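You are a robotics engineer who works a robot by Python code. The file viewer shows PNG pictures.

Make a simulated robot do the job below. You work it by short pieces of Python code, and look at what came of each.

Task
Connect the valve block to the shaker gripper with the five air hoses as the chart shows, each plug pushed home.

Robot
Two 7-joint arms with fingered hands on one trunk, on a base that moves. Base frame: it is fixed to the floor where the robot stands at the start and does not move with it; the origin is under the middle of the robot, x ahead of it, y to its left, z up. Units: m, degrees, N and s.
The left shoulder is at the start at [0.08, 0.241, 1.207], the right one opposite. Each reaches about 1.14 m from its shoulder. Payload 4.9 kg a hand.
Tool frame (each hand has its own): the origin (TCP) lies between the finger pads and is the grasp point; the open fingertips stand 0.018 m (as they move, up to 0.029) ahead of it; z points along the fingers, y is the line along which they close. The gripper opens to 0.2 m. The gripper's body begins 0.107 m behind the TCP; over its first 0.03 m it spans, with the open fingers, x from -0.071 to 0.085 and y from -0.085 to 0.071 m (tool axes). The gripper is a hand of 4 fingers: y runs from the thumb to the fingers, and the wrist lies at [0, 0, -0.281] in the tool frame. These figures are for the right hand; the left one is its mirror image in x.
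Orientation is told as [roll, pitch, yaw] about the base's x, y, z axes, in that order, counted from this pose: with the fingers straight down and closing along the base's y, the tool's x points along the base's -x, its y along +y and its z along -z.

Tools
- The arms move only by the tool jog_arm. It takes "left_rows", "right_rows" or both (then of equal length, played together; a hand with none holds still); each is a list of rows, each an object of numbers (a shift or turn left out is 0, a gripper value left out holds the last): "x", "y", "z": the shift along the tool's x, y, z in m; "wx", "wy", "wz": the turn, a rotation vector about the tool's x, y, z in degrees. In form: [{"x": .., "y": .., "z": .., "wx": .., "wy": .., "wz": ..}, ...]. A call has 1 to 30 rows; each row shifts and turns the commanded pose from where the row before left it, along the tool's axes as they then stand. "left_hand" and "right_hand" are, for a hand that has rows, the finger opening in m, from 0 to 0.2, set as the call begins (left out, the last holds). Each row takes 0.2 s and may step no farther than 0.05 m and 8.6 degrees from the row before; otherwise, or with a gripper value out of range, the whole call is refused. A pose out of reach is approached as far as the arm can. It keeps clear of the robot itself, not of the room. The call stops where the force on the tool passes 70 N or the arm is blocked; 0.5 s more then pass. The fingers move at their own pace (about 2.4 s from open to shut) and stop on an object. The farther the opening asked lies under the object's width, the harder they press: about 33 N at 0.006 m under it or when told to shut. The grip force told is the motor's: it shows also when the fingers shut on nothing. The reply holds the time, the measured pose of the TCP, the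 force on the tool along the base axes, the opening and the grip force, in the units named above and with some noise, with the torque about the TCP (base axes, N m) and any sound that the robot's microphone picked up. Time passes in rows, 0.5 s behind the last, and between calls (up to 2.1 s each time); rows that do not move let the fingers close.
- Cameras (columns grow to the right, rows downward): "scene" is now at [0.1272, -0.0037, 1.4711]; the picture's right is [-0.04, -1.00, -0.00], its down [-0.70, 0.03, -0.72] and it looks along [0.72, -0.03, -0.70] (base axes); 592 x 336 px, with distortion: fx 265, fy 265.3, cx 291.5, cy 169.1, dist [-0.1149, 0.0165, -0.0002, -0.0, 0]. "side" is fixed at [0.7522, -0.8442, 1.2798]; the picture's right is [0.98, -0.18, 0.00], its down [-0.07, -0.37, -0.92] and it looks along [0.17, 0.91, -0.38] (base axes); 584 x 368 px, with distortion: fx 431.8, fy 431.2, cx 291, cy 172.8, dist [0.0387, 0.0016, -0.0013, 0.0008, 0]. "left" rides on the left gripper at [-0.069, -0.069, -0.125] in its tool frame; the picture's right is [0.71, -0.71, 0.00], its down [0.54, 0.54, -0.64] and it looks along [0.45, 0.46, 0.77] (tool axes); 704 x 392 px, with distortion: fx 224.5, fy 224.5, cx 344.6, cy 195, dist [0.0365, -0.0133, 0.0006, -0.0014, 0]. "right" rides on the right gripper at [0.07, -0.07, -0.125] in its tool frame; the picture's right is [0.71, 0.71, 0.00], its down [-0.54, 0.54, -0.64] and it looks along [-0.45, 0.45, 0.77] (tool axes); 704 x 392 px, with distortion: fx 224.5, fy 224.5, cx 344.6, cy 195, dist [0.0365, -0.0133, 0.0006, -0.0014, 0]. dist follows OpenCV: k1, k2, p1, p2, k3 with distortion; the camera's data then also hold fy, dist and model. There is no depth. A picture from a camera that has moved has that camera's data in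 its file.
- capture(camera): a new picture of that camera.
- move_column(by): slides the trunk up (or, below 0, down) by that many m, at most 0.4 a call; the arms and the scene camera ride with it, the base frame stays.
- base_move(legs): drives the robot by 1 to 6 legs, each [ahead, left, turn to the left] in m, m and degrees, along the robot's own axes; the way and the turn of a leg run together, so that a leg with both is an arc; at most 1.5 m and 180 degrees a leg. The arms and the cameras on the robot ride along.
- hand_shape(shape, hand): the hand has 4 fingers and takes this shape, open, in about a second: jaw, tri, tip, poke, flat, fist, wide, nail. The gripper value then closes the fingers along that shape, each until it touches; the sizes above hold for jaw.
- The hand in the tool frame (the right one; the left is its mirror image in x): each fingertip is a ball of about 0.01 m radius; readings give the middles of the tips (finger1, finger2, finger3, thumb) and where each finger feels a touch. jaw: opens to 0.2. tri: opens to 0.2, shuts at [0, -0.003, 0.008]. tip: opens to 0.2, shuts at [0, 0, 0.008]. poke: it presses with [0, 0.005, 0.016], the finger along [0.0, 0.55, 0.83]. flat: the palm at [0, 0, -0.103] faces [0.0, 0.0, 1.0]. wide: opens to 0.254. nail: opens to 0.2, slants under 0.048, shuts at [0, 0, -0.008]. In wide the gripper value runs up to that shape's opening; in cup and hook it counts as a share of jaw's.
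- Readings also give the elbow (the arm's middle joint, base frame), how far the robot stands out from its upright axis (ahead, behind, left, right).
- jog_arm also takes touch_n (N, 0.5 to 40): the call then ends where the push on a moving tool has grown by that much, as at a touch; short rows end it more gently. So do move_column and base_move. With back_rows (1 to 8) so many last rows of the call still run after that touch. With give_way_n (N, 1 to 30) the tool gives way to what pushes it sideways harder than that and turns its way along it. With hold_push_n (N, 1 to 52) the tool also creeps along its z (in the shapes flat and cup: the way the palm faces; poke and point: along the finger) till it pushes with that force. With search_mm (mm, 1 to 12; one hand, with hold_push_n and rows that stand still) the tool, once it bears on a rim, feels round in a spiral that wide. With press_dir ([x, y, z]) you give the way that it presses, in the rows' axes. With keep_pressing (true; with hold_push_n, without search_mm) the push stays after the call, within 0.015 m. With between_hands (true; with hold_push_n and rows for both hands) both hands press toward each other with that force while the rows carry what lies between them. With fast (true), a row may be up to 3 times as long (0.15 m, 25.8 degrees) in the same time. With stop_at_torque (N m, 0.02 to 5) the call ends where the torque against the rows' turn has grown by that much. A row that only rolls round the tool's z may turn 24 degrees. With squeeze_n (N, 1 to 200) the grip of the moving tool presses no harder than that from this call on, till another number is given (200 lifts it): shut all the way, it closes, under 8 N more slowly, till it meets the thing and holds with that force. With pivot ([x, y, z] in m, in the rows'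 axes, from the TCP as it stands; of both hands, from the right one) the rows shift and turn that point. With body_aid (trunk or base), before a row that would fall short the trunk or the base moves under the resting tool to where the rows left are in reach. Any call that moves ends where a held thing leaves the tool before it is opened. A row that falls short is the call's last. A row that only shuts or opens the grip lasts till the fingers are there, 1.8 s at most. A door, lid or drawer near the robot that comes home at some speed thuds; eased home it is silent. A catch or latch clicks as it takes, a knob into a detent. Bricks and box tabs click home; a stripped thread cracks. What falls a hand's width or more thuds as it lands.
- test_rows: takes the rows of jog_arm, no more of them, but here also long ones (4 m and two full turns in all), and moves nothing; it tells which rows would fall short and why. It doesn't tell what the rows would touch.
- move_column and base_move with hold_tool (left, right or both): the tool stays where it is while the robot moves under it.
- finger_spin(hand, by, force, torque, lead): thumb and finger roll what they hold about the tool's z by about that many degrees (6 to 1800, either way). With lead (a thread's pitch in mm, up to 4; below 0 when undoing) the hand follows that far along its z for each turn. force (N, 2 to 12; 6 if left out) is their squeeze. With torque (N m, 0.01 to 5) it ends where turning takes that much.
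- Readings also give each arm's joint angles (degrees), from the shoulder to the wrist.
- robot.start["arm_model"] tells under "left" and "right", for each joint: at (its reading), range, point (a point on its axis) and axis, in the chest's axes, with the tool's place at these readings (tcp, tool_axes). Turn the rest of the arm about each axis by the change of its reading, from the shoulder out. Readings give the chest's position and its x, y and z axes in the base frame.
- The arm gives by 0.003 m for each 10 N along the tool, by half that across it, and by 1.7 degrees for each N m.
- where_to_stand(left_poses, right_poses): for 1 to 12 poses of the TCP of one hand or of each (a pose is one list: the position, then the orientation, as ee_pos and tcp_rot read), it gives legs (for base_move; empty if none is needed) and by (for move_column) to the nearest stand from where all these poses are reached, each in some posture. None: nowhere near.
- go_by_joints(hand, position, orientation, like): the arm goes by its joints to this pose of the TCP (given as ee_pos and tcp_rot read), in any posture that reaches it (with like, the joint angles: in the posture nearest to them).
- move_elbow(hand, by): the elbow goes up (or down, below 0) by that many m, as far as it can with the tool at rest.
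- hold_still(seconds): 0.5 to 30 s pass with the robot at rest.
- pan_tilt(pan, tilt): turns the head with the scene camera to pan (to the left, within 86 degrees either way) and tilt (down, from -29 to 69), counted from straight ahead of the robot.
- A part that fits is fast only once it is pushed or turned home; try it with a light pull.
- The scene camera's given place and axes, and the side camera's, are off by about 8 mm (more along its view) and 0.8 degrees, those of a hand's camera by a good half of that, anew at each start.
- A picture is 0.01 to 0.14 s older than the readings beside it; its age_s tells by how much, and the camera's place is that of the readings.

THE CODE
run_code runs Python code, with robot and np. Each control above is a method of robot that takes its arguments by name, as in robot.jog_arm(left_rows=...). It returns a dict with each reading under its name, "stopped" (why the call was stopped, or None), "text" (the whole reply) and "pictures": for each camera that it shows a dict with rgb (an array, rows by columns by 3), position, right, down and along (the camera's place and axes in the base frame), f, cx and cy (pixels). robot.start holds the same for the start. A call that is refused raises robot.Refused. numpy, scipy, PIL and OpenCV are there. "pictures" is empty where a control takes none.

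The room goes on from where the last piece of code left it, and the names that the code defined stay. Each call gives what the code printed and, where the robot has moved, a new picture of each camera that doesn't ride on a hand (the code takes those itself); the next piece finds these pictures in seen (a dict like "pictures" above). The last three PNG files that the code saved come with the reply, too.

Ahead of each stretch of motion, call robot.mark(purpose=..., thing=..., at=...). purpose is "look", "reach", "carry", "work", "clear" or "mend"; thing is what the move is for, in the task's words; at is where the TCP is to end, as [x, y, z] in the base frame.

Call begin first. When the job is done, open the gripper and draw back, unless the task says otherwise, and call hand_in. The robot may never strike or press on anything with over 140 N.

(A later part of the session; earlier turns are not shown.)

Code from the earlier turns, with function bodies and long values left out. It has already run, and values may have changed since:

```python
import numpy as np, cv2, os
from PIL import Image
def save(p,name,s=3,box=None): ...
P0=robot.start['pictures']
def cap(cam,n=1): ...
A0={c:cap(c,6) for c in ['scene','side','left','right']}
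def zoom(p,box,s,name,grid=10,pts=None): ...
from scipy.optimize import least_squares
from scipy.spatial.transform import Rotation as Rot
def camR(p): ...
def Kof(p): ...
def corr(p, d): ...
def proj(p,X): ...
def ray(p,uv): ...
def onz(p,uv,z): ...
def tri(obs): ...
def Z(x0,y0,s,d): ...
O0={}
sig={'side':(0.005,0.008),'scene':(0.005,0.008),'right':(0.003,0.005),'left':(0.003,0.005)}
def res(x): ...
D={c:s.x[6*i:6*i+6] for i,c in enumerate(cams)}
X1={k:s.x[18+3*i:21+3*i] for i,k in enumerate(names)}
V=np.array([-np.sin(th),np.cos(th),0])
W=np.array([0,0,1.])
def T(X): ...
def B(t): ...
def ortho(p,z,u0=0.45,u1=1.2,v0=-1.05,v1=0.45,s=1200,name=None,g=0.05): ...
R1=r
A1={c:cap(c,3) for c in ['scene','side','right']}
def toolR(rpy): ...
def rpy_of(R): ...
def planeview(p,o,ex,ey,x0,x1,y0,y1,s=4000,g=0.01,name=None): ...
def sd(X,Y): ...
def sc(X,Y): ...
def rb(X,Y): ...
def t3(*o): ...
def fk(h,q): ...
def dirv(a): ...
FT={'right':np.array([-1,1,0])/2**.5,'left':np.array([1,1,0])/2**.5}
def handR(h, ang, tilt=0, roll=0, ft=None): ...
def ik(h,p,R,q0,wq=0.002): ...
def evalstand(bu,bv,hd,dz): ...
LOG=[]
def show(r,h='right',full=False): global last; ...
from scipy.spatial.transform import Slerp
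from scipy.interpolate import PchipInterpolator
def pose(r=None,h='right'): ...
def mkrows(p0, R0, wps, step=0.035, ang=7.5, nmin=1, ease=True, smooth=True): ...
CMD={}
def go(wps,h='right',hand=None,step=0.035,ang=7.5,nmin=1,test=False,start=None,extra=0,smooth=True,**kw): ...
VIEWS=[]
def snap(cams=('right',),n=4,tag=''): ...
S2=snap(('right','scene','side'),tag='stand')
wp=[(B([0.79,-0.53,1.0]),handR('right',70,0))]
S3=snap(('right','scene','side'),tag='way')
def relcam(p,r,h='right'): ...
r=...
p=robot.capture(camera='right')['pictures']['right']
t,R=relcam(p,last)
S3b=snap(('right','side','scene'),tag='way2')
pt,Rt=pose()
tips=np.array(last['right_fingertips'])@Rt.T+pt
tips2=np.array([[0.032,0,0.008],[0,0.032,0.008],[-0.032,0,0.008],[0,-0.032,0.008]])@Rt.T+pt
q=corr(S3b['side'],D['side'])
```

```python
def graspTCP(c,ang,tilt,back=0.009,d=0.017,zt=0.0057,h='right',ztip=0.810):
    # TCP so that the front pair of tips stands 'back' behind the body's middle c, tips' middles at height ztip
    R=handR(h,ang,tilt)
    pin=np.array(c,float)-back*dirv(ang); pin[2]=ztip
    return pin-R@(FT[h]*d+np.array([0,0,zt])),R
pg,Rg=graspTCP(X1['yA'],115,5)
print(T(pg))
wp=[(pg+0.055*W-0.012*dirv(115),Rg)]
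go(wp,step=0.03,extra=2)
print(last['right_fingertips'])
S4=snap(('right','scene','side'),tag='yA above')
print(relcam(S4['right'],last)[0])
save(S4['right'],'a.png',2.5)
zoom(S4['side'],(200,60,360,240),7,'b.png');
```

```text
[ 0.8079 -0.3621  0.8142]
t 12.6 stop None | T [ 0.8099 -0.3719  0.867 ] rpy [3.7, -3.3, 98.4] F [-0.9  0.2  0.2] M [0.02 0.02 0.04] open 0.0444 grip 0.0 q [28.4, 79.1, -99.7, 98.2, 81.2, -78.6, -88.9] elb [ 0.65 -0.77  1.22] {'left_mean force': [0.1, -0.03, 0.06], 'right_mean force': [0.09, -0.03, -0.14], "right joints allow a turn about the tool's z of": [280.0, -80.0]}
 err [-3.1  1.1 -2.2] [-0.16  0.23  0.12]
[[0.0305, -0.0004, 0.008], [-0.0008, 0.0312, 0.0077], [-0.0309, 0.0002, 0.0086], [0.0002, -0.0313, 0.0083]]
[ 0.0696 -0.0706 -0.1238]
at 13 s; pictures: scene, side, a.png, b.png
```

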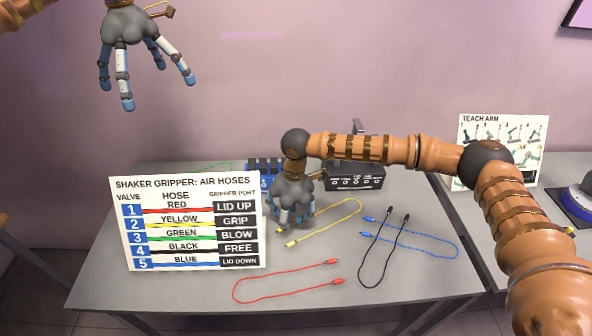

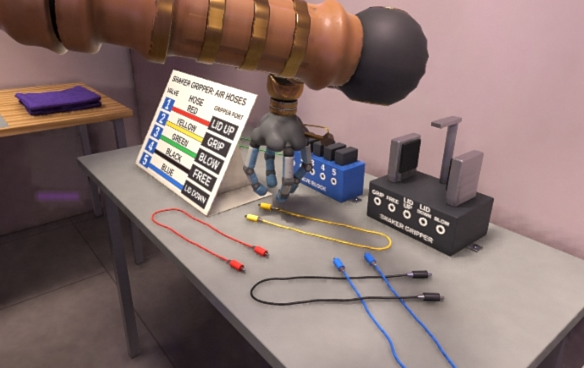

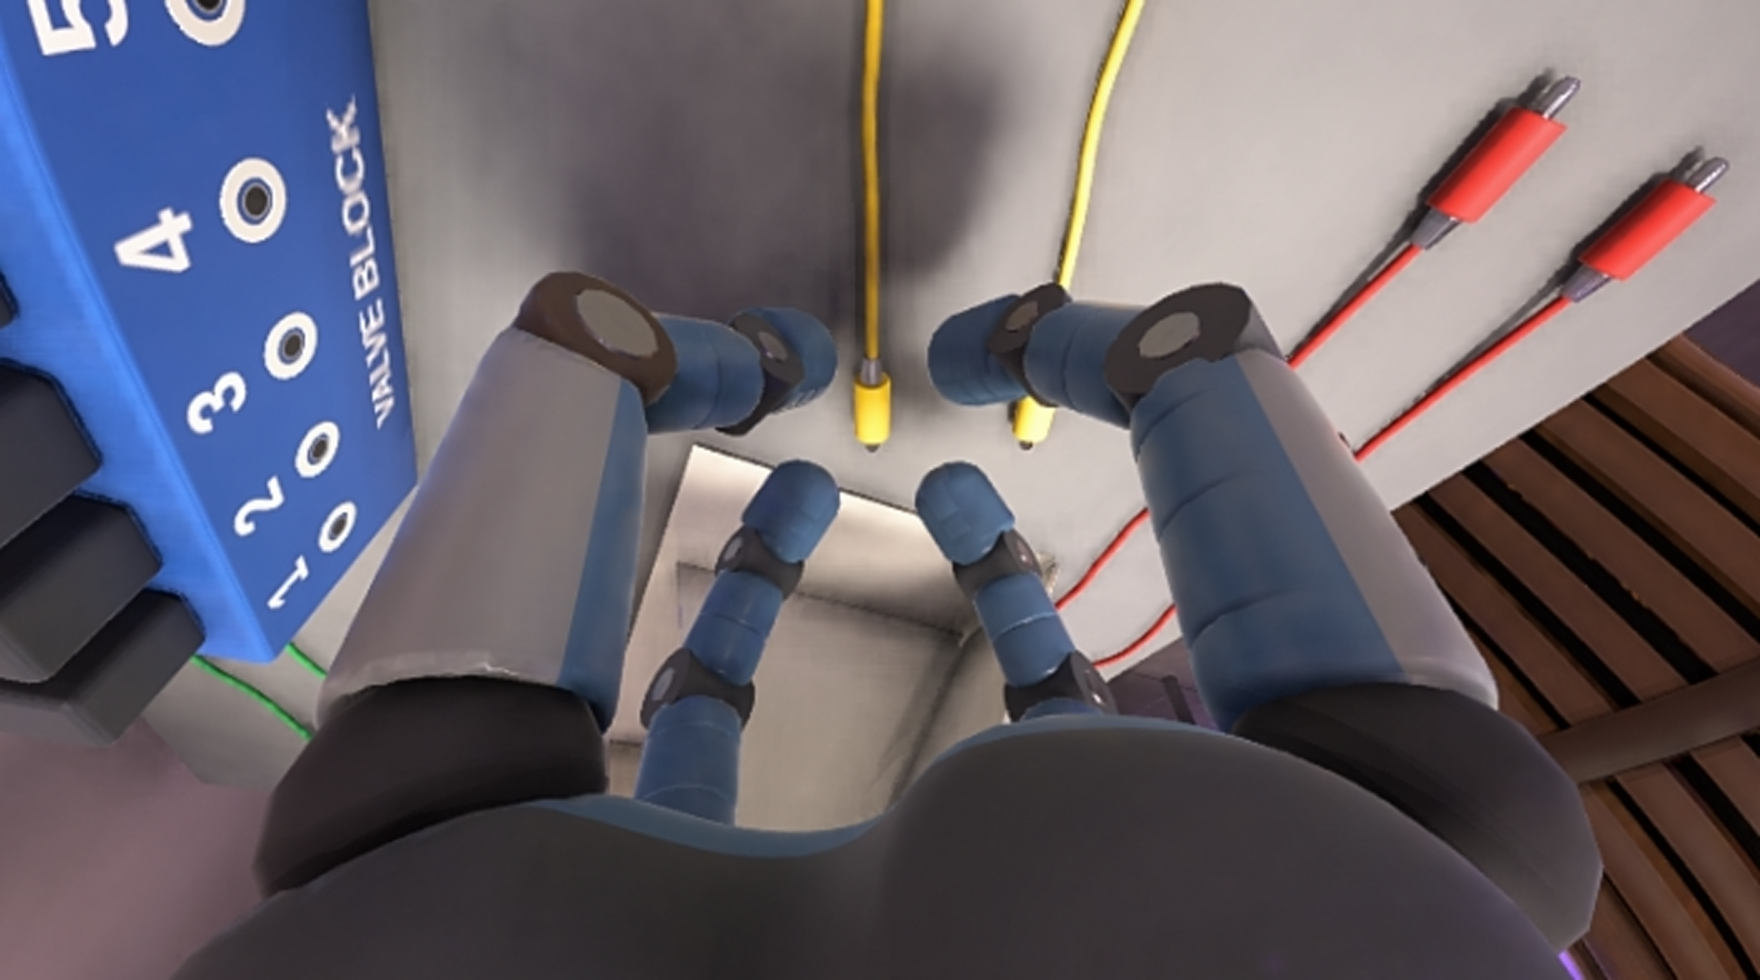

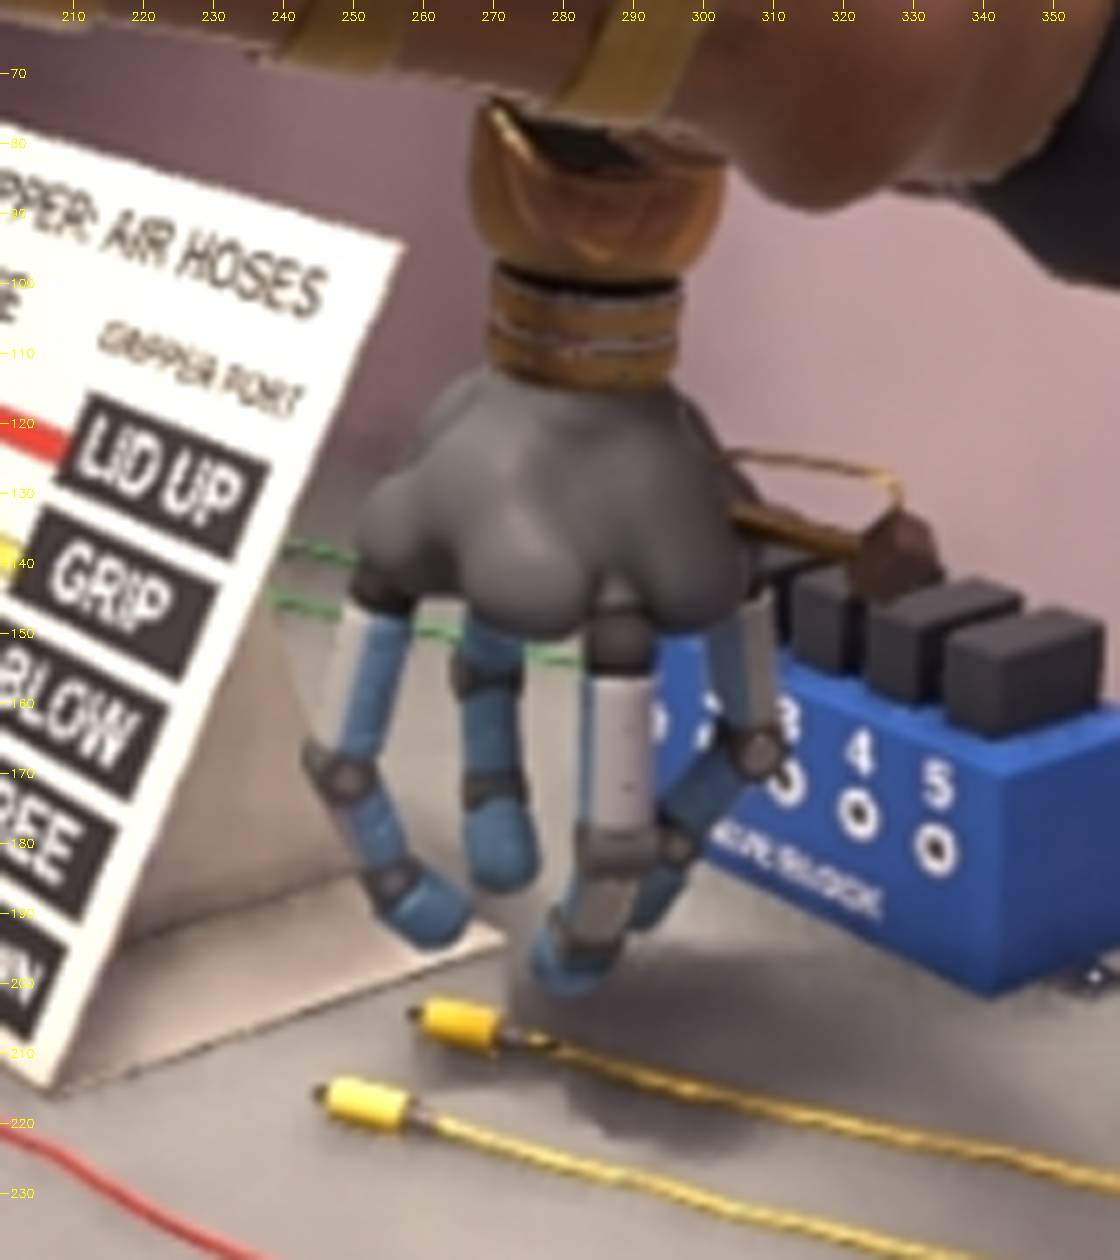

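```python
from scipy.optimize import minimize
from scipy.ndimage import map_coordinates, gaussian_filter
def ringfit(p,X,search=0.006,ri=0.0052,ro=0.0100,dbg=False):
    g=p['rgb'].astype(float).min(2)
    s=0.00025; ax=np.arange(-0.022,0.022+s/2,s); A,Bb=np.meshgrid(ax,ax)
    P=X+A[...,None]*(-V)+Bb[...,None]*(-W)
    uv=proj(p,P.reshape(-1,3)); im=map_coordinates(g,[uv[:,1],uv[:,0]],order=3,mode='nearest').reshape(A.shape)
    a2=np.arange(-0.012,0.012+s/2,s); rr=np.hypot(*np.meshgrid(a2,a2))
    t=gaussian_filter(((rr>ri)&(rr<ro)).astype(float),2); m=(rr<0.012)
    t=(t-t[m].mean())*m
    c=cv2.matchTemplate(im.astype(np.float32),t.astype(np.float32),cv2.TM_CCORR)
    n=c.shape[0]//2; k=int(search/s); cc=c[n-k:n+k+1,n-k:n+k+1]
    j,i=np.unravel_index(cc.argmax(),cc.shape); j+=n-k;i+=n-k
    di=0.5*(c[j,i-1]-c[j,i+1])/(c[j,i-1]-2*c[j,i]+c[j,i+1]); dj=0.5*(c[j-1,i]-c[j+1,i])/(c[j-1,i]-2*c[j,i]+c[j+1,i])
    a,b=(i+di-n)*s,(j+dj-n)*s
    pat=im[j:j+len(a2),i:i+len(a2)]; sc_=np.corrcoef(pat[m],t[m])[0,1]
    Xn=X-a*V-b*W
    if dbg: return proj(p,Xn)[0],sc_,im,(a,b)
    return proj(p,Xn)[0],sc_
PORTS=['V1','V2','V3','V4','V5','G1','G2','G3','G4','G5']
XP={k:X1[k].copy() for k in PORTS}
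vw={'side0':A0['side'],'scene0':A0['scene'],'r0':A0['right'],'r1':A1['right'],'r2':S2['right'],'scene2':S2['scene'],'r3':S3['right'],'r4':S4['right'],'side2':S2['side']}
ctype={'side0':'side','scene0':'scene','r0':'right','r1':'right','r2':'right','scene2':'scene','r3':'right','r4':'right','side2':'side'}
tiles=[]
for n,p in vw.items():
    q=corr(p,D[ctype[n]]); row=[]
    for k in PORTS:
        uv,sc_,im,ab=ringfit(q,XP[k],search=0.009,dbg=True)
        im=cv2.cvtColor(np.clip(im,0,255).astype(np.uint8),cv2.COLOR_GRAY2RGB)
        cv2.drawMarker(im,(int(88+ab[0]/0.00025),int(88+ab[1]/0.00025)),(255,0,0),cv2.MARKER_CROSS,10,1)
        cv2.putText(im,'%s %s %.2f'%(n,k,sc_),(2,12),0,0.45,(255,255,0),1); row.append(im)
    tiles.append(np.hstack(row))
Image.fromarray(np.vstack(tiles)).save('a.png')
```

```text
at 13 s; pictures: a.png
```

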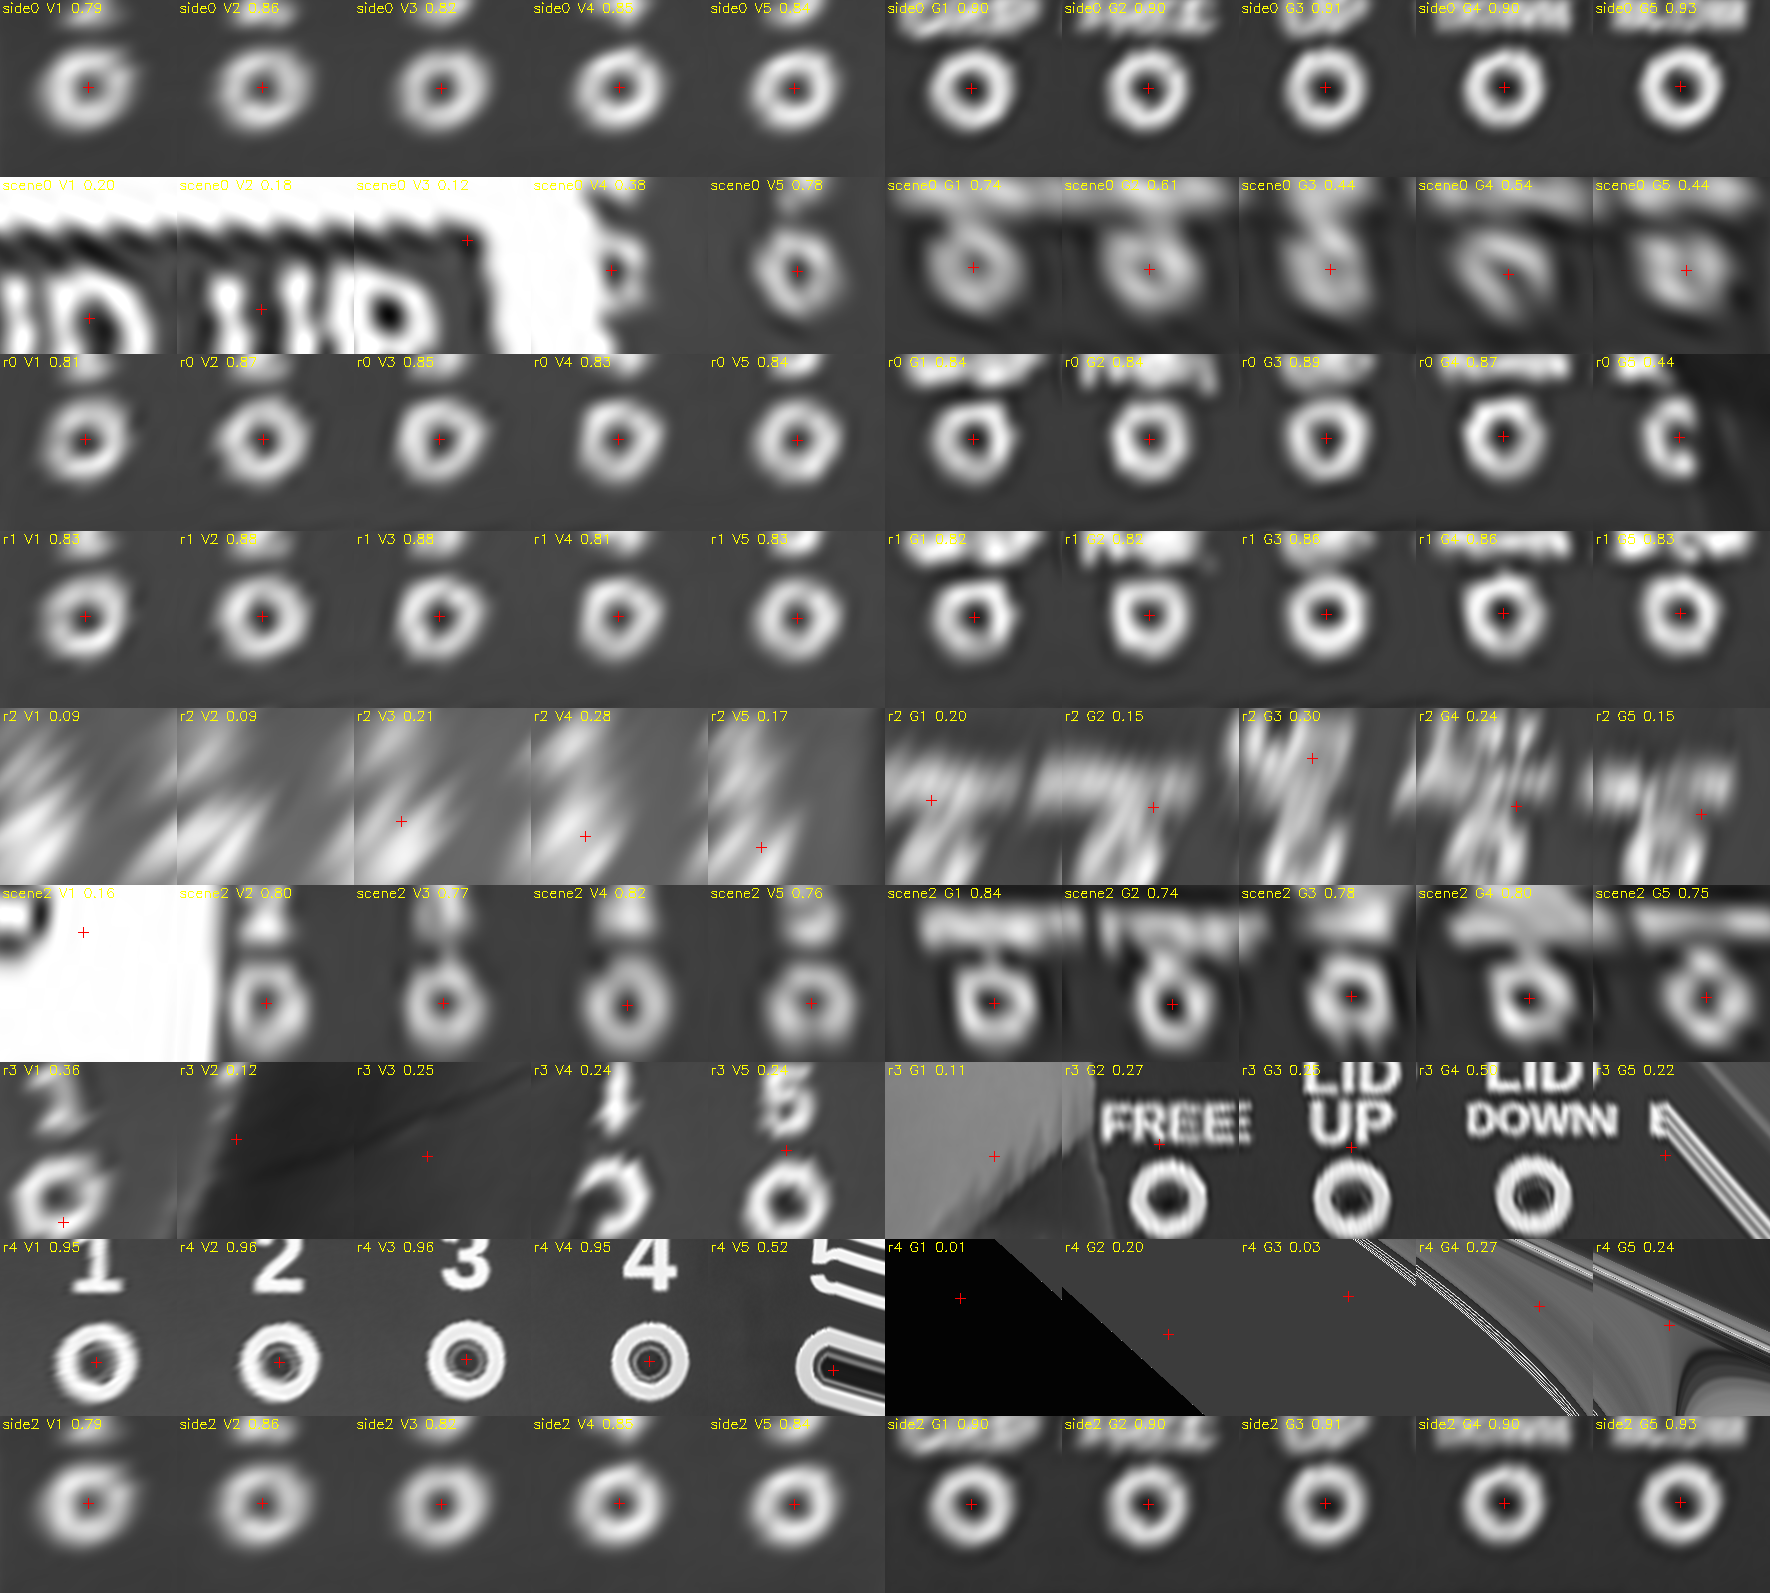

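```python
def ringfit(p,X,search=0.006,ri=0.0052,ro=0.0100,dbg=False):
    g=p['rgb'].astype(float).min(2)
    s=0.00025; N=int((search+0.0125)/s)+2; ax=np.arange(-N,N+1)*s; A,Bb=np.meshgrid(ax,ax)
    P=X+A[...,None]*(-V)+Bb[...,None]*(-W)
    uv=proj(p,P.reshape(-1,3)); im=map_coordinates(g,[uv[:,1],uv[:,0]],order=3,mode='constant').reshape(A.shape)
    a2=np.arange(-48,49)*s; rr=np.hypot(*np.meshgrid(a2,a2))
    t=gaussian_filter(((rr>ri)&(rr<ro)).astype(float),2); m=(rr<0.012)
    t=(t-t[m].mean())*m
    c=cv2.matchTemplate(im.astype(np.float32),t.astype(np.float32),cv2.TM_CCORR)
    n=c.shape[0]//2; k=int(search/s); cc=c[n-k:n+k+1,n-k:n+k+1]
    j,i=np.unravel_index(cc.argmax(),cc.shape); j+=n-k;i+=n-k
    di=0.5*(c[j,i-1]-c[j,i+1])/(c[j,i-1]-2*c[j,i]+c[j,i+1]-1e-9); dj=0.5*(c[j-1,i]-c[j+1,i])/(c[j-1,i]-2*c[j,i]+c[j+1,i]-1e-9)
    a,b=(i+di-n)*s,(j+dj-n)*s
    pat=im[j:j+len(a2),i:i+len(a2)]; sc_=np.corrcoef(pat[m],t[m])[0,1] if pat[m].std()>0 else 0
    Xn=X-a*V-b*W
    if dbg: return proj(p,Xn)[0],sc_,im,(a,b)
    return proj(p,Xn)[0],sc_
def colscore(rgb,c):
    f=rgb.astype(float); R_,G_,B_=f[...,0],f[...,1],f[...,2]
    if c=='y': return (np.minimum(R_,G_*1.1)-B_)/(R_+20)
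    if c=='r': return (R_-np.maximum(G_,B_))/(R_+20)
    if c=='b': return (B_-R_)/(B_+20)
    if c=='g': return (G_-np.maximum(R_,B_*0.9))/(G_+20)
    if c=='k': return 1-f.mean(2)/140
def plugcent(p,X,c,rad=0.03,thr=0.28):
    uv=proj(p,X)[0]; dist=np.linalg.norm(X-p['position']); ppm=p['f']/((X-p['position'])@camR(p)[:,2])
    r=int(rad*ppm)+3; x0,y0=int(uv[0])-r,int(uv[1])-r
    H,Wd=p['rgb'].shape[:2]
    if x0<-r//2 or y0<-r//2 or x0+2*r>Wd+r//2 or y0+2*r>H+r//2: return None
    x0=max(x0,0);y0=max(y0,0)
    sub=p['rgb'][y0:y0+2*r,x0:x0+2*r]; S=6
    sub=cv2.resize(sub,None,fx=S,fy=S,interpolation=cv2.INTER_CUBIC)
    m=(colscore(sub,c)>thr).astype(np.uint8)
    k=max(3,int(0.008*ppm*S))|1
    m=cv2.morphologyEx(m,cv2.MORPH_OPEN,cv2.getStructuringElement(cv2.MORPH_ELLIPSE,(k,k)))
    n,lab,st,ce=cv2.connectedComponentsWithStats(m)
    if n<2: return None
    ce2=(ce[1:]+0.5)/S-0.5+[x0,y0]; i=np.argmin(np.linalg.norm(ce2-uv,axis=1))
    return ce2[i],st[i+1,4]/S/S/ppm**2*1e6
OBS=[]
for n,p in vw.items():
    if n=='side2': continue
    q=corr(p,D[ctype[n]])
    for k in PORTS:
        uv,sc_=ringfit(q,XP[k],search=0.015)
        if sc_>0.72: OBS.append((n,k,uv,0.2))
    for k in ['yA','yB','rA','rB','bA','bB']:
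        o=plugcent(q,X1[k],k[0])
        if o is not None:
            print(n,k,np.round(o[0],1),round(o[1]),np.round(o[0]-proj(q,X1[k])[0],1),end=' | ')
            if not (n,k) in [('r3','yA'),('r3','bA'),('r3','bB'),('r4','yB'),('r2','rB'),('r3','yB')]: OBS.append((n,k,o[0],0.5))
    print()
print([(o[0],o[1]) for o in OBS if o[1] in PORTS])
```

```text
side0 yA [265.3 206.7] 338 [-0.   0.9] | side0 yB [251.8 218. ] 368 [-0.3  0.6] | side0 rA [259.8 250.6] 428 [-0.5  0. ] | side0 rB [235.6 264.7] 442 [-0.8  0. ] | side0 bA [337.6 262.9] 272 [-0.4 -0.4] | side0 bB [368.6 257.7] 286 [-0.4 -0.1] | 
scene0 yA [259.4 162.1] 142 [-1.4  2.2] | scene0 yB [274.9 167.8] 235 [0.  1.2] | scene0 rA [313.5 165.2] 392 [0.4 0. ] | scene0 rB [326.5 174.6] 384 [0.3 0.1] | scene0 bA [327.1 141. ] 342 [0.3 0.3] | scene0 bB [323.2 131.6] 311 [0.3 0.3] | 
r0 yA [400.3 233.4] 194 [-0.8 -1.3] | r0 yB [400.2 219.7] 160 [-1.  -1.2] | r0 rA [371.1 196. ] 437 [ 0.2 -0.1] | r0 rB [375.9 177. ] 440 [ 0.4 -0. ] | r0 bA [318.3 209. ] 363 [ 0.3 -0. ] | r0 bB [305.9 221. ] 369 [ 0.1 -0.1] | 
r1 yA [399.1 233.5] 93 [-2.1 -1.3] | r1 yB [400.6 219.7] 153 [-0.6 -1.3] | r1 rA [371.  196.1] 421 [ 0.1 -0.1] | r1 rB [375.9 177.1] 442 [ 0.3 -0.1] | r1 bA [318.4 209.1] 371 [ 0.3 -0. ] | r1 bB [305.9 221.1] 359 [ 0.1 -0.1] | 
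r2 rA [463.2  90.7] 531 [ 1.6 -0.5] | r2 rB [487.6  66.1] 457 [1.  0.6] | r2 bA [399.9  77.7] 484 [ 1.2 -0.9] | r2 bB [373.1  89.3] 458 [ 1.3 -1.2] | 
scene2 yA [281.2 230.1] 53 [1.4 3.1] | scene2 yB [290.4 245.2] 161 [1.7 3.3] | scene2 rA [330.9 260.9] 453 [1.6 2.1] | scene2 rB [337.7 280.6] 454 [1.5 2.4] | scene2 bA [365.1 233.7] 411 [1.6 1.8] | scene2 bB [367.8 218.4] 409 [1.5 1.6] | 
r3 rA [435.6  90.6] 520 [ 3.  -6.2] | r3 rB [487.8  62.6] 604 [ 3.4 -6.2] | 
r4 yA [348.6 164.8] 371 [ 7.1 -7.5] | r4 yB [409.  165.2] 99 [ 3.7 -6.1] | r4 rA [596.7  65.5] 672 [ 18.5 -15.7] | r4 rB [657.3  91.4] 682 [ 16.  -12.2] | 
[('side0', 'V1'), ('side0', 'V2'), ('side0', 'V3'), ('side0', 'V4'), ('side0', 'V5'), ('side0', 'G1'), ('side0', 'G2'), ('side0', 'G3'), ('side0', 'G4'), ('side0', 'G5'), ('scene0', 'V5'), ('scene0', 'G1'), ('r0', 'V1'), ('r0', 'V2'), ('r0', 'V3'), ('r0', 'V4'), ('r0', 'V5'), ('r0', 'G1'), ('r0', 'G2'), ('r0', 'G3'), ('r0', 'G4'), ('r1', 'V1'), ('r1', 'V2'), ('r1', 'V3'), ('r1', 'V4'), ('r1', 'V5'), ('r1', 'G1'), ('r1', 'G2'), ('r1', 'G3'), ('r1', 'G4'), ('r1', 'G5'), ('scene2', 'V2'), ('scene2', 'V3'), ('scene2', 'V4'), ('scene2', 'V5'), ('scene2', 'G1'), ('scene2', 'G2'), ('scene2', 'G3'), ('scene2', 'G4'), ('scene2', 'G5'), ('r3', 'V1'), ('r3', 'V5'), ('r3', 'G2'), ('r3', 'G3'), ('r3', 'G4'), ('r4', 'V1'), ('r4', 'V2'), ('r4', 'V3'), ('r4', 'V4')]
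at 13 s; pictures: none, as the robot has not moved
```

```python
OBS=[o for o in OBS if not (o[1] in('yA','yB') and o[0]!='r4')]
for c,n in [('side','side0'),('scene','scene0'),('right','r0')]:
    for k in ['yA','yB','kA','kB','Gbl','Gbr','Vbr','Vbl']:
        if k in O0[c]: OBS.append((n,k,O0[c][k],0.5))
rd={'r0':robot.start,'r1':R1,'r2':S2['right']['read'],'r3':S3['right']['read'],'r4':S4['right']['read']}
TC0=np.array([0.0696,-0.0698,-0.1245]); RC0=relcam(P0['right'],robot.start)[1]
def fromee(p,r):
    pt,Rt=pose(r); q=dict(p); q['position']=pt+Rt@TC0; q['right'],q['down'],q['along']=(Rt@RC0).T; return q
def BA(vw,ctype,OBS,sv=(0.0006,0.001),verbose=True,loose=()):
    vn=sorted(set(o[0] for o in OBS)); cn=['side','scene','right']
    pn=sorted(set(o[1] for o in OBS if o[1] not in PORTS))
    def unpack(x):
        Dm={c:x[6*i:6*i+6] for i,c in enumerate(cn)}; i0=18
        Dv={n:x[i0+6*i:i0+6*i+6] for i,n in enumerate(vn)}; i0+=6*len(vn)
        X={}
        uV,vV,zV,uG,vG,zG,aV,aG,pitch,zt=x[i0:i0+10]; i0+=10
        for j in range(5):
            X['V%d'%(j+1)]=B([uV+aV*(j-2)*pitch,vV-(j-2)*pitch,zV]); X['G%d'%(j+1)]=B([uG+aG*(j-2)*pitch,vG-(j-2)*pitch,zG])
        for i,k in enumerate(pn): X[k]=x[i0+3*i:i0+3*i+3]
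        return Dm,Dv,X,zt,x[i0-10:i0]
    byv={n:[o for o in OBS if o[0]==n] for n in vn}
    def res(x,rep=False):
        Dm,Dv,X,zt,par=unpack(x); r=[]
        for n in vn:
            q=corr(corr(vw[n],Dv[n]),Dm[ctype[n]])
            e=proj(q,np.array([X[o[1]] for o in byv[n]]))-np.array([o[2] for o in byv[n]])
            if rep: print(n,'rms %.2f'%np.sqrt((e**2).mean()),np.round(Dv[n][:3]*1000,1),np.round(np.degrees(Dv[n][3:]),2),[(o[1],np.round(ee,1).tolist()) for o,ee in zip(byv[n],e) if np.abs(ee).max()>2.5*o[3]])
            r+=list((e/np.array([o[3] for o in byv[n]])[:,None]).ravel())
            f=0.01 if ctype[n]=='side' else (4 if n in loose else 1)
            r+=list(Dv[n][:3]/(sv[0]*f))+list(Dv[n][3:]/(sv[1]*f))
        for c in cn: r+=list(Dm[c][:3]/sig[c][0])+list(Dm[c][3:]/sig[c][1])
        for k in pn:
            if k[0] in 'yrbkg' and len(k)==2: r.append((X[k][2]-zt-0.007)/0.0004)
            if k in('Gbl','Gbr','Vbr','Vbl'): r.append((X[k][2]-zt)/0.001)
        return np.array(r)
    x0=np.r_[np.zeros(18+6*len(vn)),0.965,-0.317,0.847,0.965,-0.62,0.845,0,0,0.04,0.797,np.concatenate([X1[k] for k in pn])]
    s=least_squares(res,x0,loss='soft_l1',x_scale=0.001)
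    if verbose: print('cost',s.cost,len(s.fun)); res(s.x,True)
    Dm,Dv,X,zt,par=unpack(s.x)
    if verbose:
        for c in cn: print(c,np.round(Dm[c][:3]*1000,1),np.round(np.degrees(Dm[c][3:]),2))
        print('uV,vV,zV,uG,vG,zG,aV,aG,pitch,zt',par)
    return Dm,Dv,X,zt
Dm,Dv,X2,zt=BA(vw,ctype,OBS,loose=('r2','scene2'))
vwe=dict(vw); 
for n in rd: vwe[n]=fromee(vw[n],rd[n])
Dme,Dve,X2e,zte=BA(vwe,ctype,OBS,loose=('r2','scene2'))
for k in ['yA','yB','rA','rB','bA','bB','kA','kB']: print(k,T(X2[k]),T(X2e[k]))
```

```text
cost 20.3742104390495 276
r0 rms 0.17 [ 0.1 -0.   0. ] [ 0.01  0.01 -0.03] []
r1 rms 0.08 [ 0.  -0.1 -0. ] [ 0.01  0.01 -0.01] []
r2 rms 0.20 [-0.2 -1.6  0.4] [ 0.11 -0.04 -0.09] []
r3 rms 0.09 [-0.4  0.1 -0.4] [-0.01 -0.02 -0.  ] []
r4 rms 0.17 [0.2 0.1 0.3] [-0.   -0.    0.05] []
scene0 rms 0.24 [-0.  0.  0.] [0.   0.   0.01] []
scene2 rms 0.11 [-0.2  0.   1.1] [-0.02  0.05 -0.1 ] []
side0 rms 0.15 [ 0.  0. -0.] [-0.  0. -0.] []
side [ 2.2  2.2 -1.4] [-0.32  0.19 -0.34]
scene [-2.4  0.4 14.5] [0.05 0.63 0.55]
right [-4.9  4.6  0.7] [ 0.33  0.04 -0.21]
uV,vV,zV,uG,vG,zG,aV,aG,pitch,zt [ 0.9625 -0.3267  0.8471  0.9631 -0.6277  0.8464 -0.0007  0.      0.0402  0.7978]
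cost 20.47393808397959 276
r0 rms 0.18 [-0.   0.   0.1] [ 0.01  0.   -0.02] []
r1 rms 0.10 [-0.1  0.1 -0. ] [-0.01  0.   -0.01] []
r2 rms 0.14 [ 0.9 -0.8  0.1] [ 0.06  0.05 -0.01] []
r3 rms 0.13 [ 0.   0.  -0.4] [ 0.    0.01 -0.02] []
r4 rms 0.18 [-0.1  0.   0.3] [-0.   -0.02  0.07] []
scene0 rms 0.24 [-0.  0. -0.] [0.   0.   0.01] []
scene2 rms 0.11 [-0.1 -0.2  1.2] [ 0.01  0.08 -0.09] []
side0 rms 0.15 [ 0.  0. -0.] [-0.  0. -0.] []
side [ 1.7  2.7 -2.8] [-0.28  0.26 -0.31]
scene [-2.8  0.4 13.1] [0.06 0.61 0.62]
right [-5.9  3.7  0.3] [ 0.24 -0.02 -0.15]
uV,vV,zV,uG,vG,zG,aV,aG,pitch,zt [ 0.964  -0.3265  0.847   0.9642 -0.6282  0.8462 -0.0021 -0.0022  0.0403  0.7974]
yA [ 0.7979 -0.3451  0.8049] [ 0.799  -0.3448  0.8046]
yB [ 0.7402 -0.3746  0.8048] [ 0.7412 -0.3742  0.8045]
rA [ 0.6755 -0.4976  0.8047] [ 0.6762 -0.4974  0.8043]
rB [ 0.6121 -0.5085  0.8047] [ 0.6126 -0.5082  0.8043]
bA [ 0.7647 -0.6254  0.8049] [ 0.7653 -0.6256  0.8045]
bB [ 0.8243 -0.6499  0.8049] [ 0.825  -0.6502  0.8045]
kA [ 0.8599 -0.74    0.8047] [ 0.8605 -0.7406  0.8044]
kB [ 0.8211 -0.7903  0.8048] [ 0.8216 -0.791   0.8044]
at 13 s; pictures: none, as the robot has not moved
```

```python
DM=Dm
def cc(p): return corr(p,DM[p['cam']])
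def sphere_outline(p,c,r):
    d=c-p['position'];L=np.linalg.norm(d);d/=L; a=np.cross(d,[0.3,0.5,0.8]);a/=np.linalg.norm(a);b=np.cross(d,a)
    t=np.linspace(0,2*np.pi,40); return proj(p,c+r*(np.cos(t)[:,None]*a+np.sin(t)[:,None]*b))
def circ(p,c,ax,r):
    a=np.cross(ax,[0.3,0.5,0.8]);a/=np.linalg.norm(a);b=np.cross(ax,a); t=np.linspace(0,2*np.pi,40)
    return proj(p,c+r*(np.cos(t)[:,None]*a+np.sin(t)[:,None]*b))
LB,RB,LP,RP=0.027,0.007,0.010,0.003
def plug_outline(p,c,ax):
    o=[circ(p,c-ax*LB/2,ax,RB),circ(p,c+ax*LB/2,ax,RB),circ(p,c+ax*(LB/2+LP),ax,RP)]
    h=cv2.convexHull(np.vstack(o[:2]).astype(np.float32))[:,0]; return [np.vstack([h,h[:1]]),o[0],o[2]]
def overlay(p,box,s,name,lines=(),pts=None,grid=10,flip=False,gamma=None):
    im=p['rgb']
    if gamma: im=(255*(im/255.)**gamma).astype(np.uint8)
    c=zoom(im,box,s,None,grid=grid,pts=pts)
    x0=max(0,box[0]);y0=max(0,box[1])
    for l in lines:
        q=((np.array(l)-[x0,y0]+0.5)*s-0.5)
        cv2.polylines(c,[np.round(q*8).astype(np.int32)],False,(0,255,120),1,cv2.LINE_AA,3)
    if name: Image.fromarray(c).save(name)
    return c
def tipsW(r=None,h='right'):
    r=last if r is None else r
    pt,Rt=pose(r,h); return np.array(r[h+'_fingertips'])@Rt.T+pt
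q=cc(S4['right'])
L_=[sphere_outline(q,t,0.01) for t in tipsW()]+plug_outline(q,X2['yA'],dirv(115))
overlay(q,(250,90,470,290),7,'a.png',L_)
L_=plug_outline(q,X2['rA'],dirv(-80))+plug_outline(q,X2['rB'],dirv(-80))
overlay(q,(550,15,704,135),9,'b.png',L_)
q=cc(S4['side'])
L_=[sphere_outline(q,t,0.01) for t in tipsW()]+plug_outline(q,X2['yA'],dirv(115))
overlay(q,(230,120,330,230),11,'c.png',L_);
```

```text
at 13 s; pictures: a.png, b.png, c.png
```

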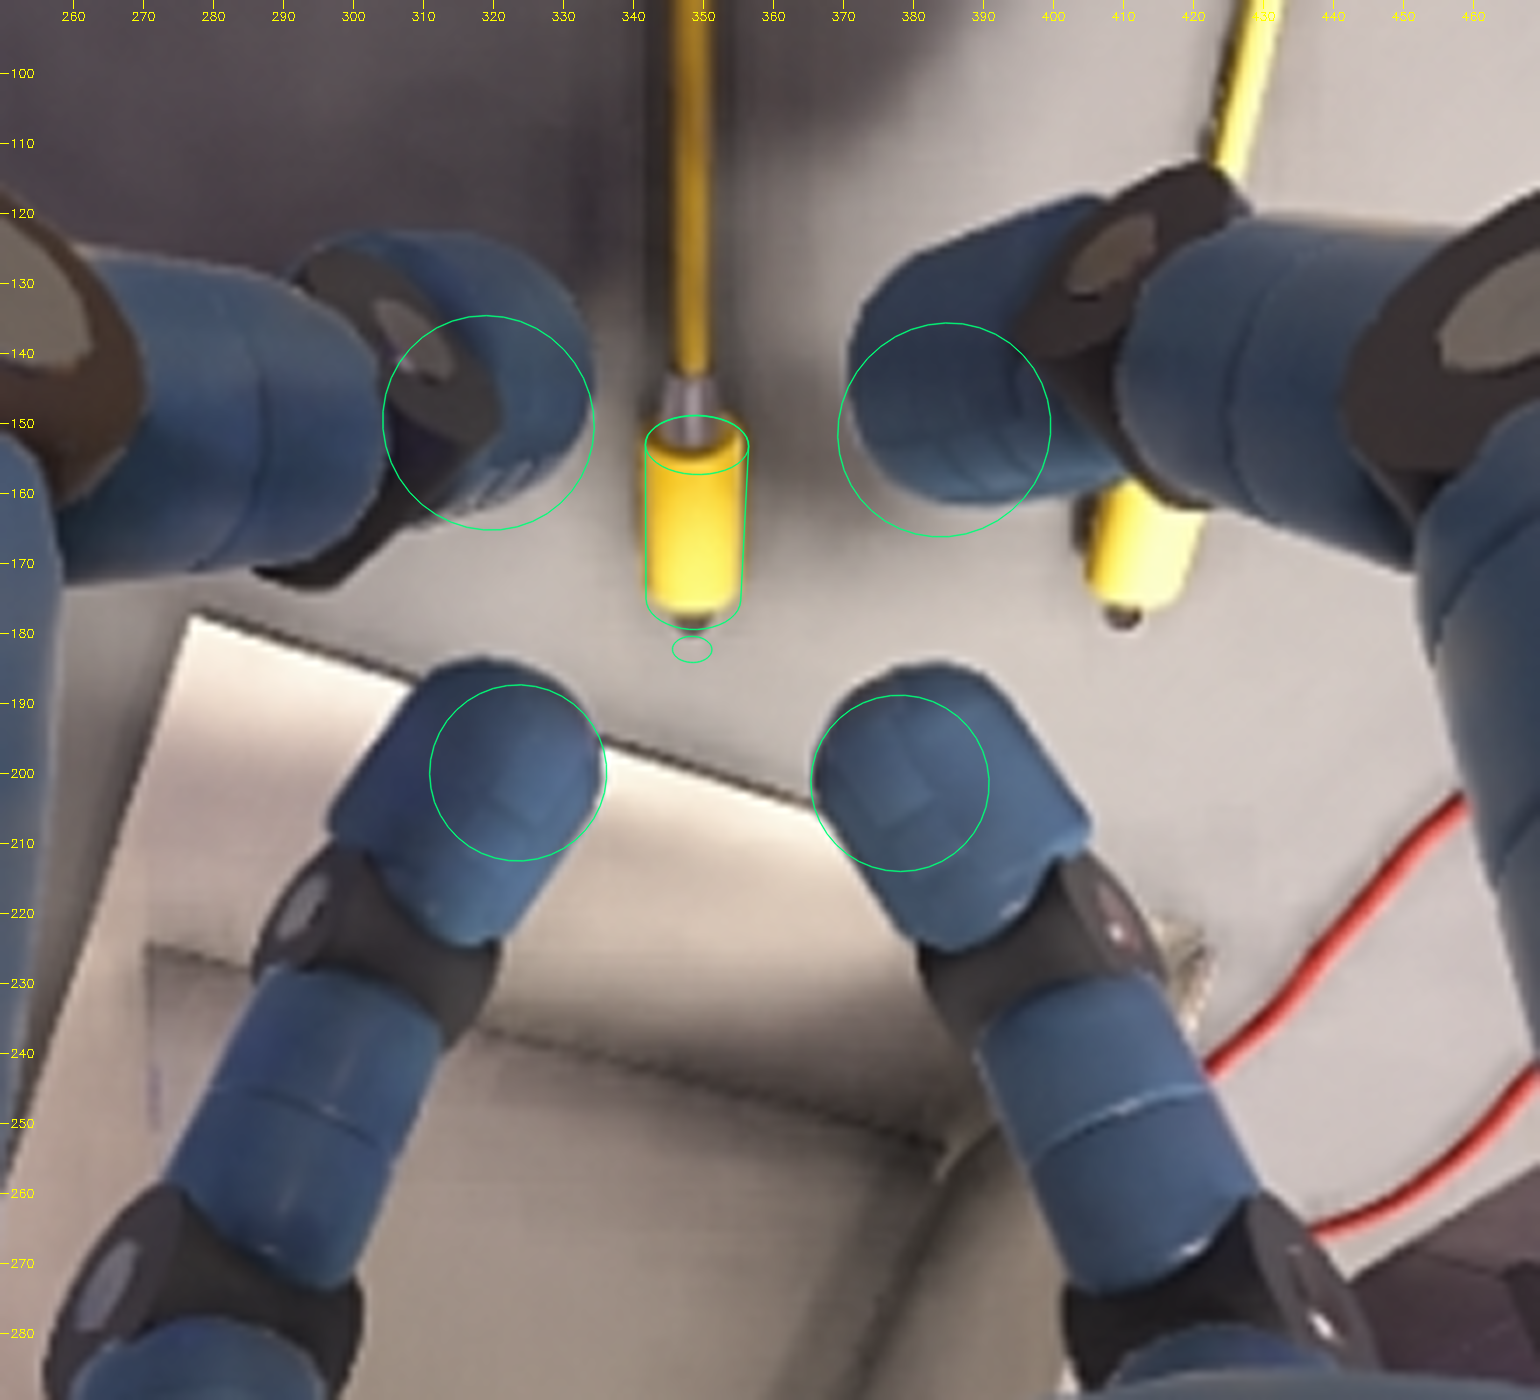

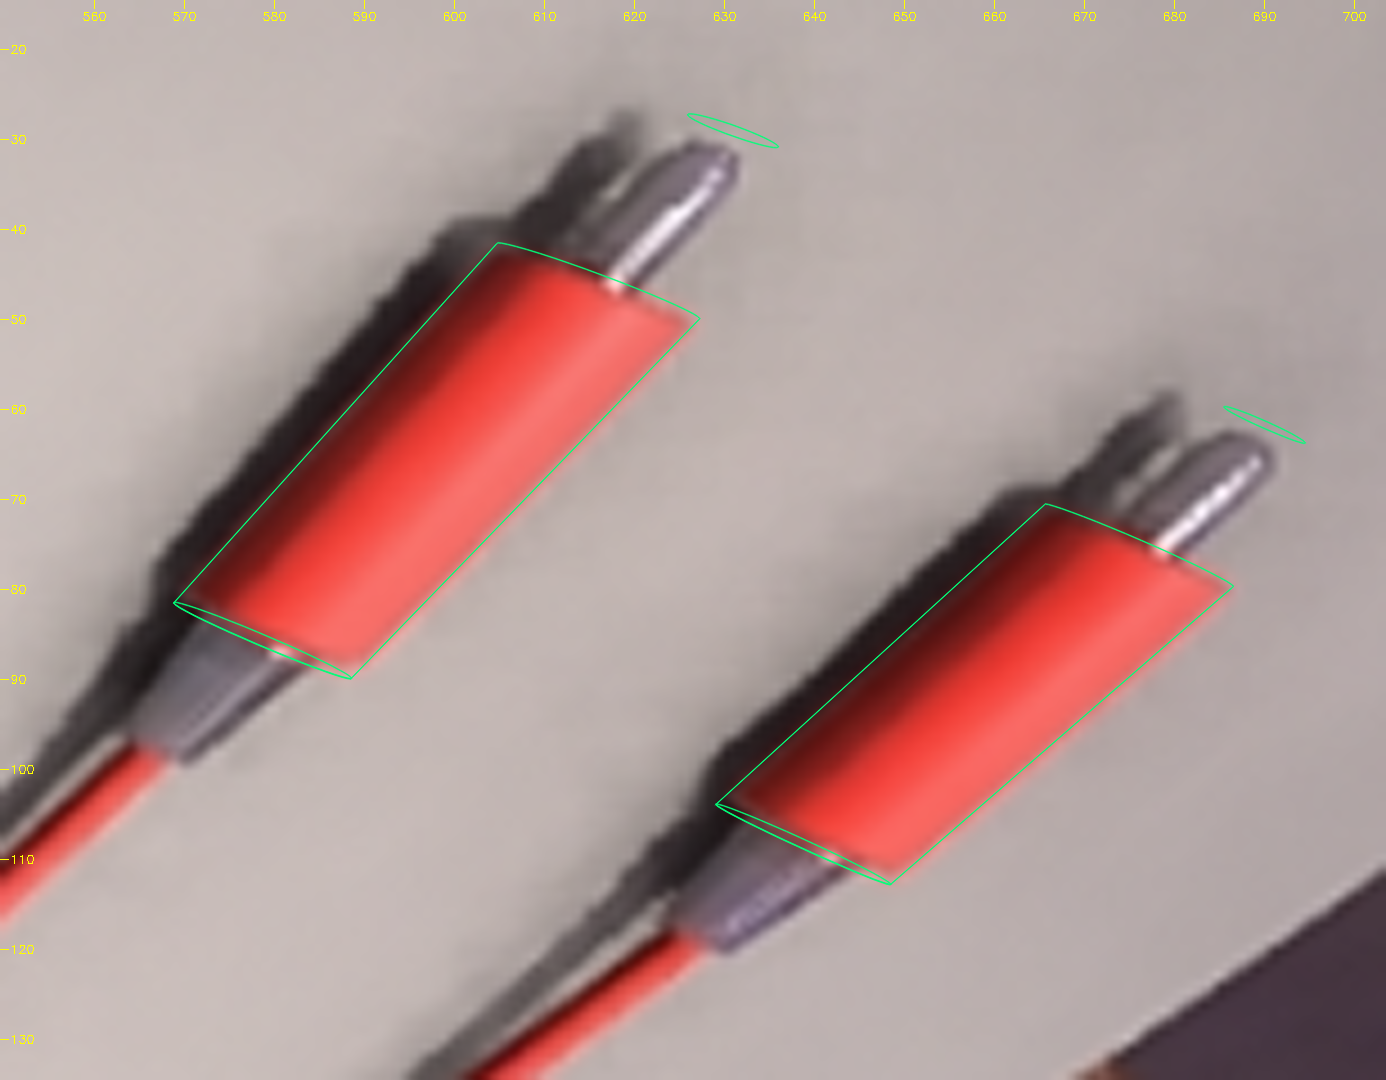

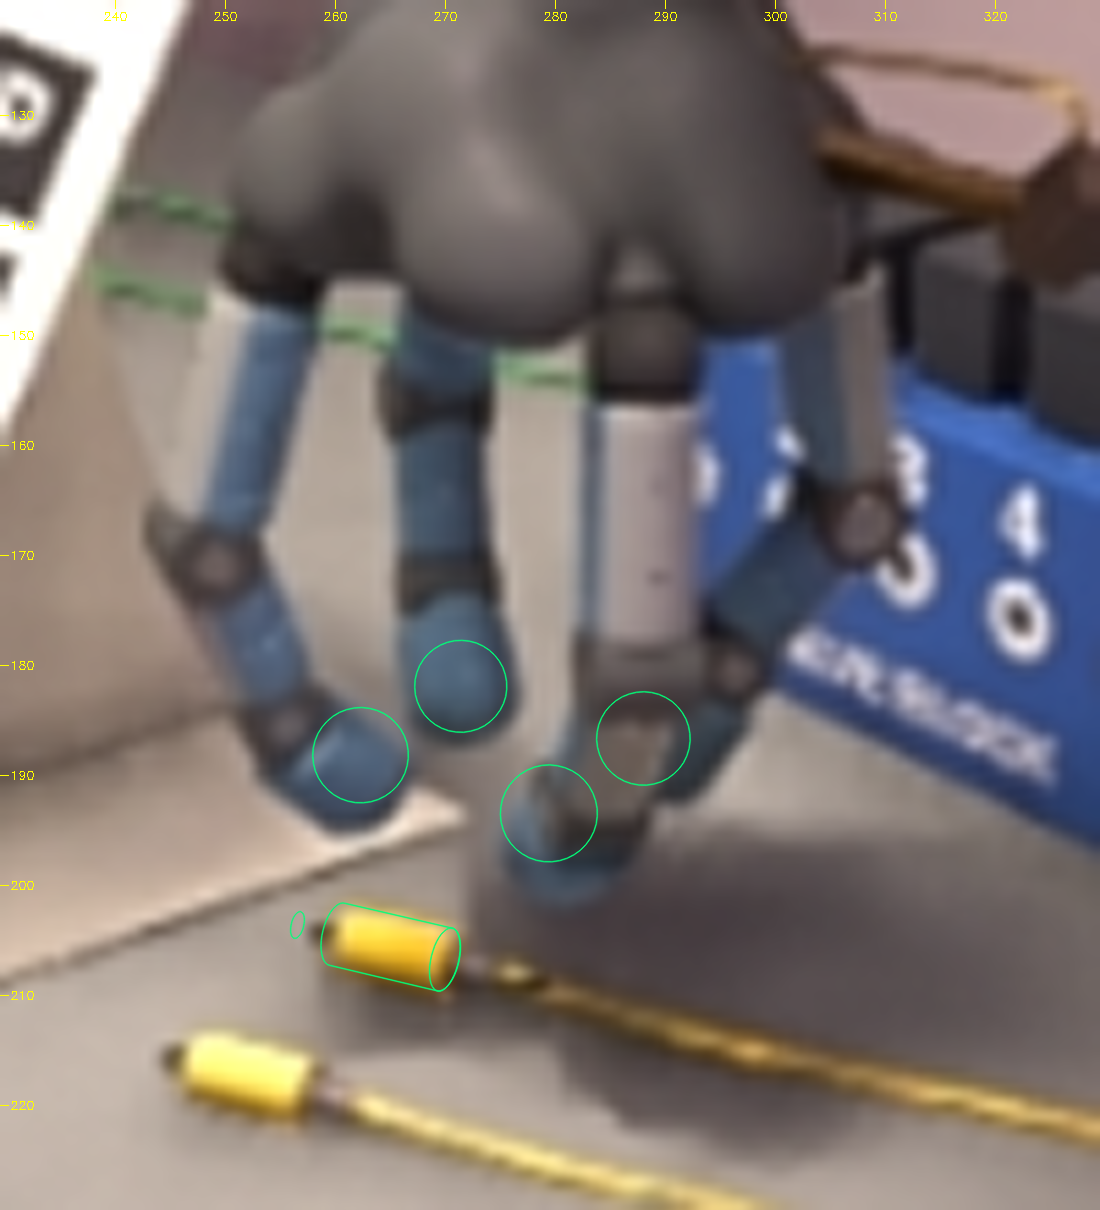

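```python
LB,RB,LP,RP=0.026,0.007,0.009,0.003
ZT=0.7978
XP={k:X2[k].copy() for k in PORTS}
pg,Rg=graspTCP(X2['yA'],115,7,back=0.008,zt=0.008,ztip=ZT+0.012+0.005)
print(T(pg))
go([(pg+0.012*W,Rg)],step=0.02,extra=1)
S5=snap(('right','side'),tag='yA near')
q=cc(S5['right'])
L_=[sphere_outline(q,t,0.01) for t in tipsW()]+plug_outline(q,X2['yA'],dirv(115))
overlay(q,(270,100,440,260),7,'a.png',L_)
q=cc(S5['side'])
L_=[sphere_outline(q,t,0.01) for t in tipsW()]+plug_outline(q,X2['yA'],dirv(115))
overlay(q,(230,140,330,230),11,'c.png',L_);
print(T(tipsW()))
```

```text
[ 0.8088 -0.3685  0.8207]
t 13.5 stop None | T [ 0.8129 -0.3699  0.8323] rpy [5.1, -4.5, 98.2] F [ 0.8 -0.3  0. ] M [-0.04  0.02  0.  ] open 0.0444 grip 0.0 q [28.8, 76.4, -101.5, 96.0, 80.0, -75.6, -91.1] elb [ 0.65 -0.77  1.19] {"right joints allow a turn about the tool's z of": [280.0, -80.0]}
 err [ 4.1 -1.3 -0.4] [-0.37  0.28  0.03]
[[ 0.8023 -0.3977  0.8219]
 [ 0.7835 -0.3578  0.8275]
 [ 0.8229 -0.34    0.8262]
 [ 0.8417 -0.3797  0.8213]]
at 14 s; pictures: scene, side, a.png, c.png
```

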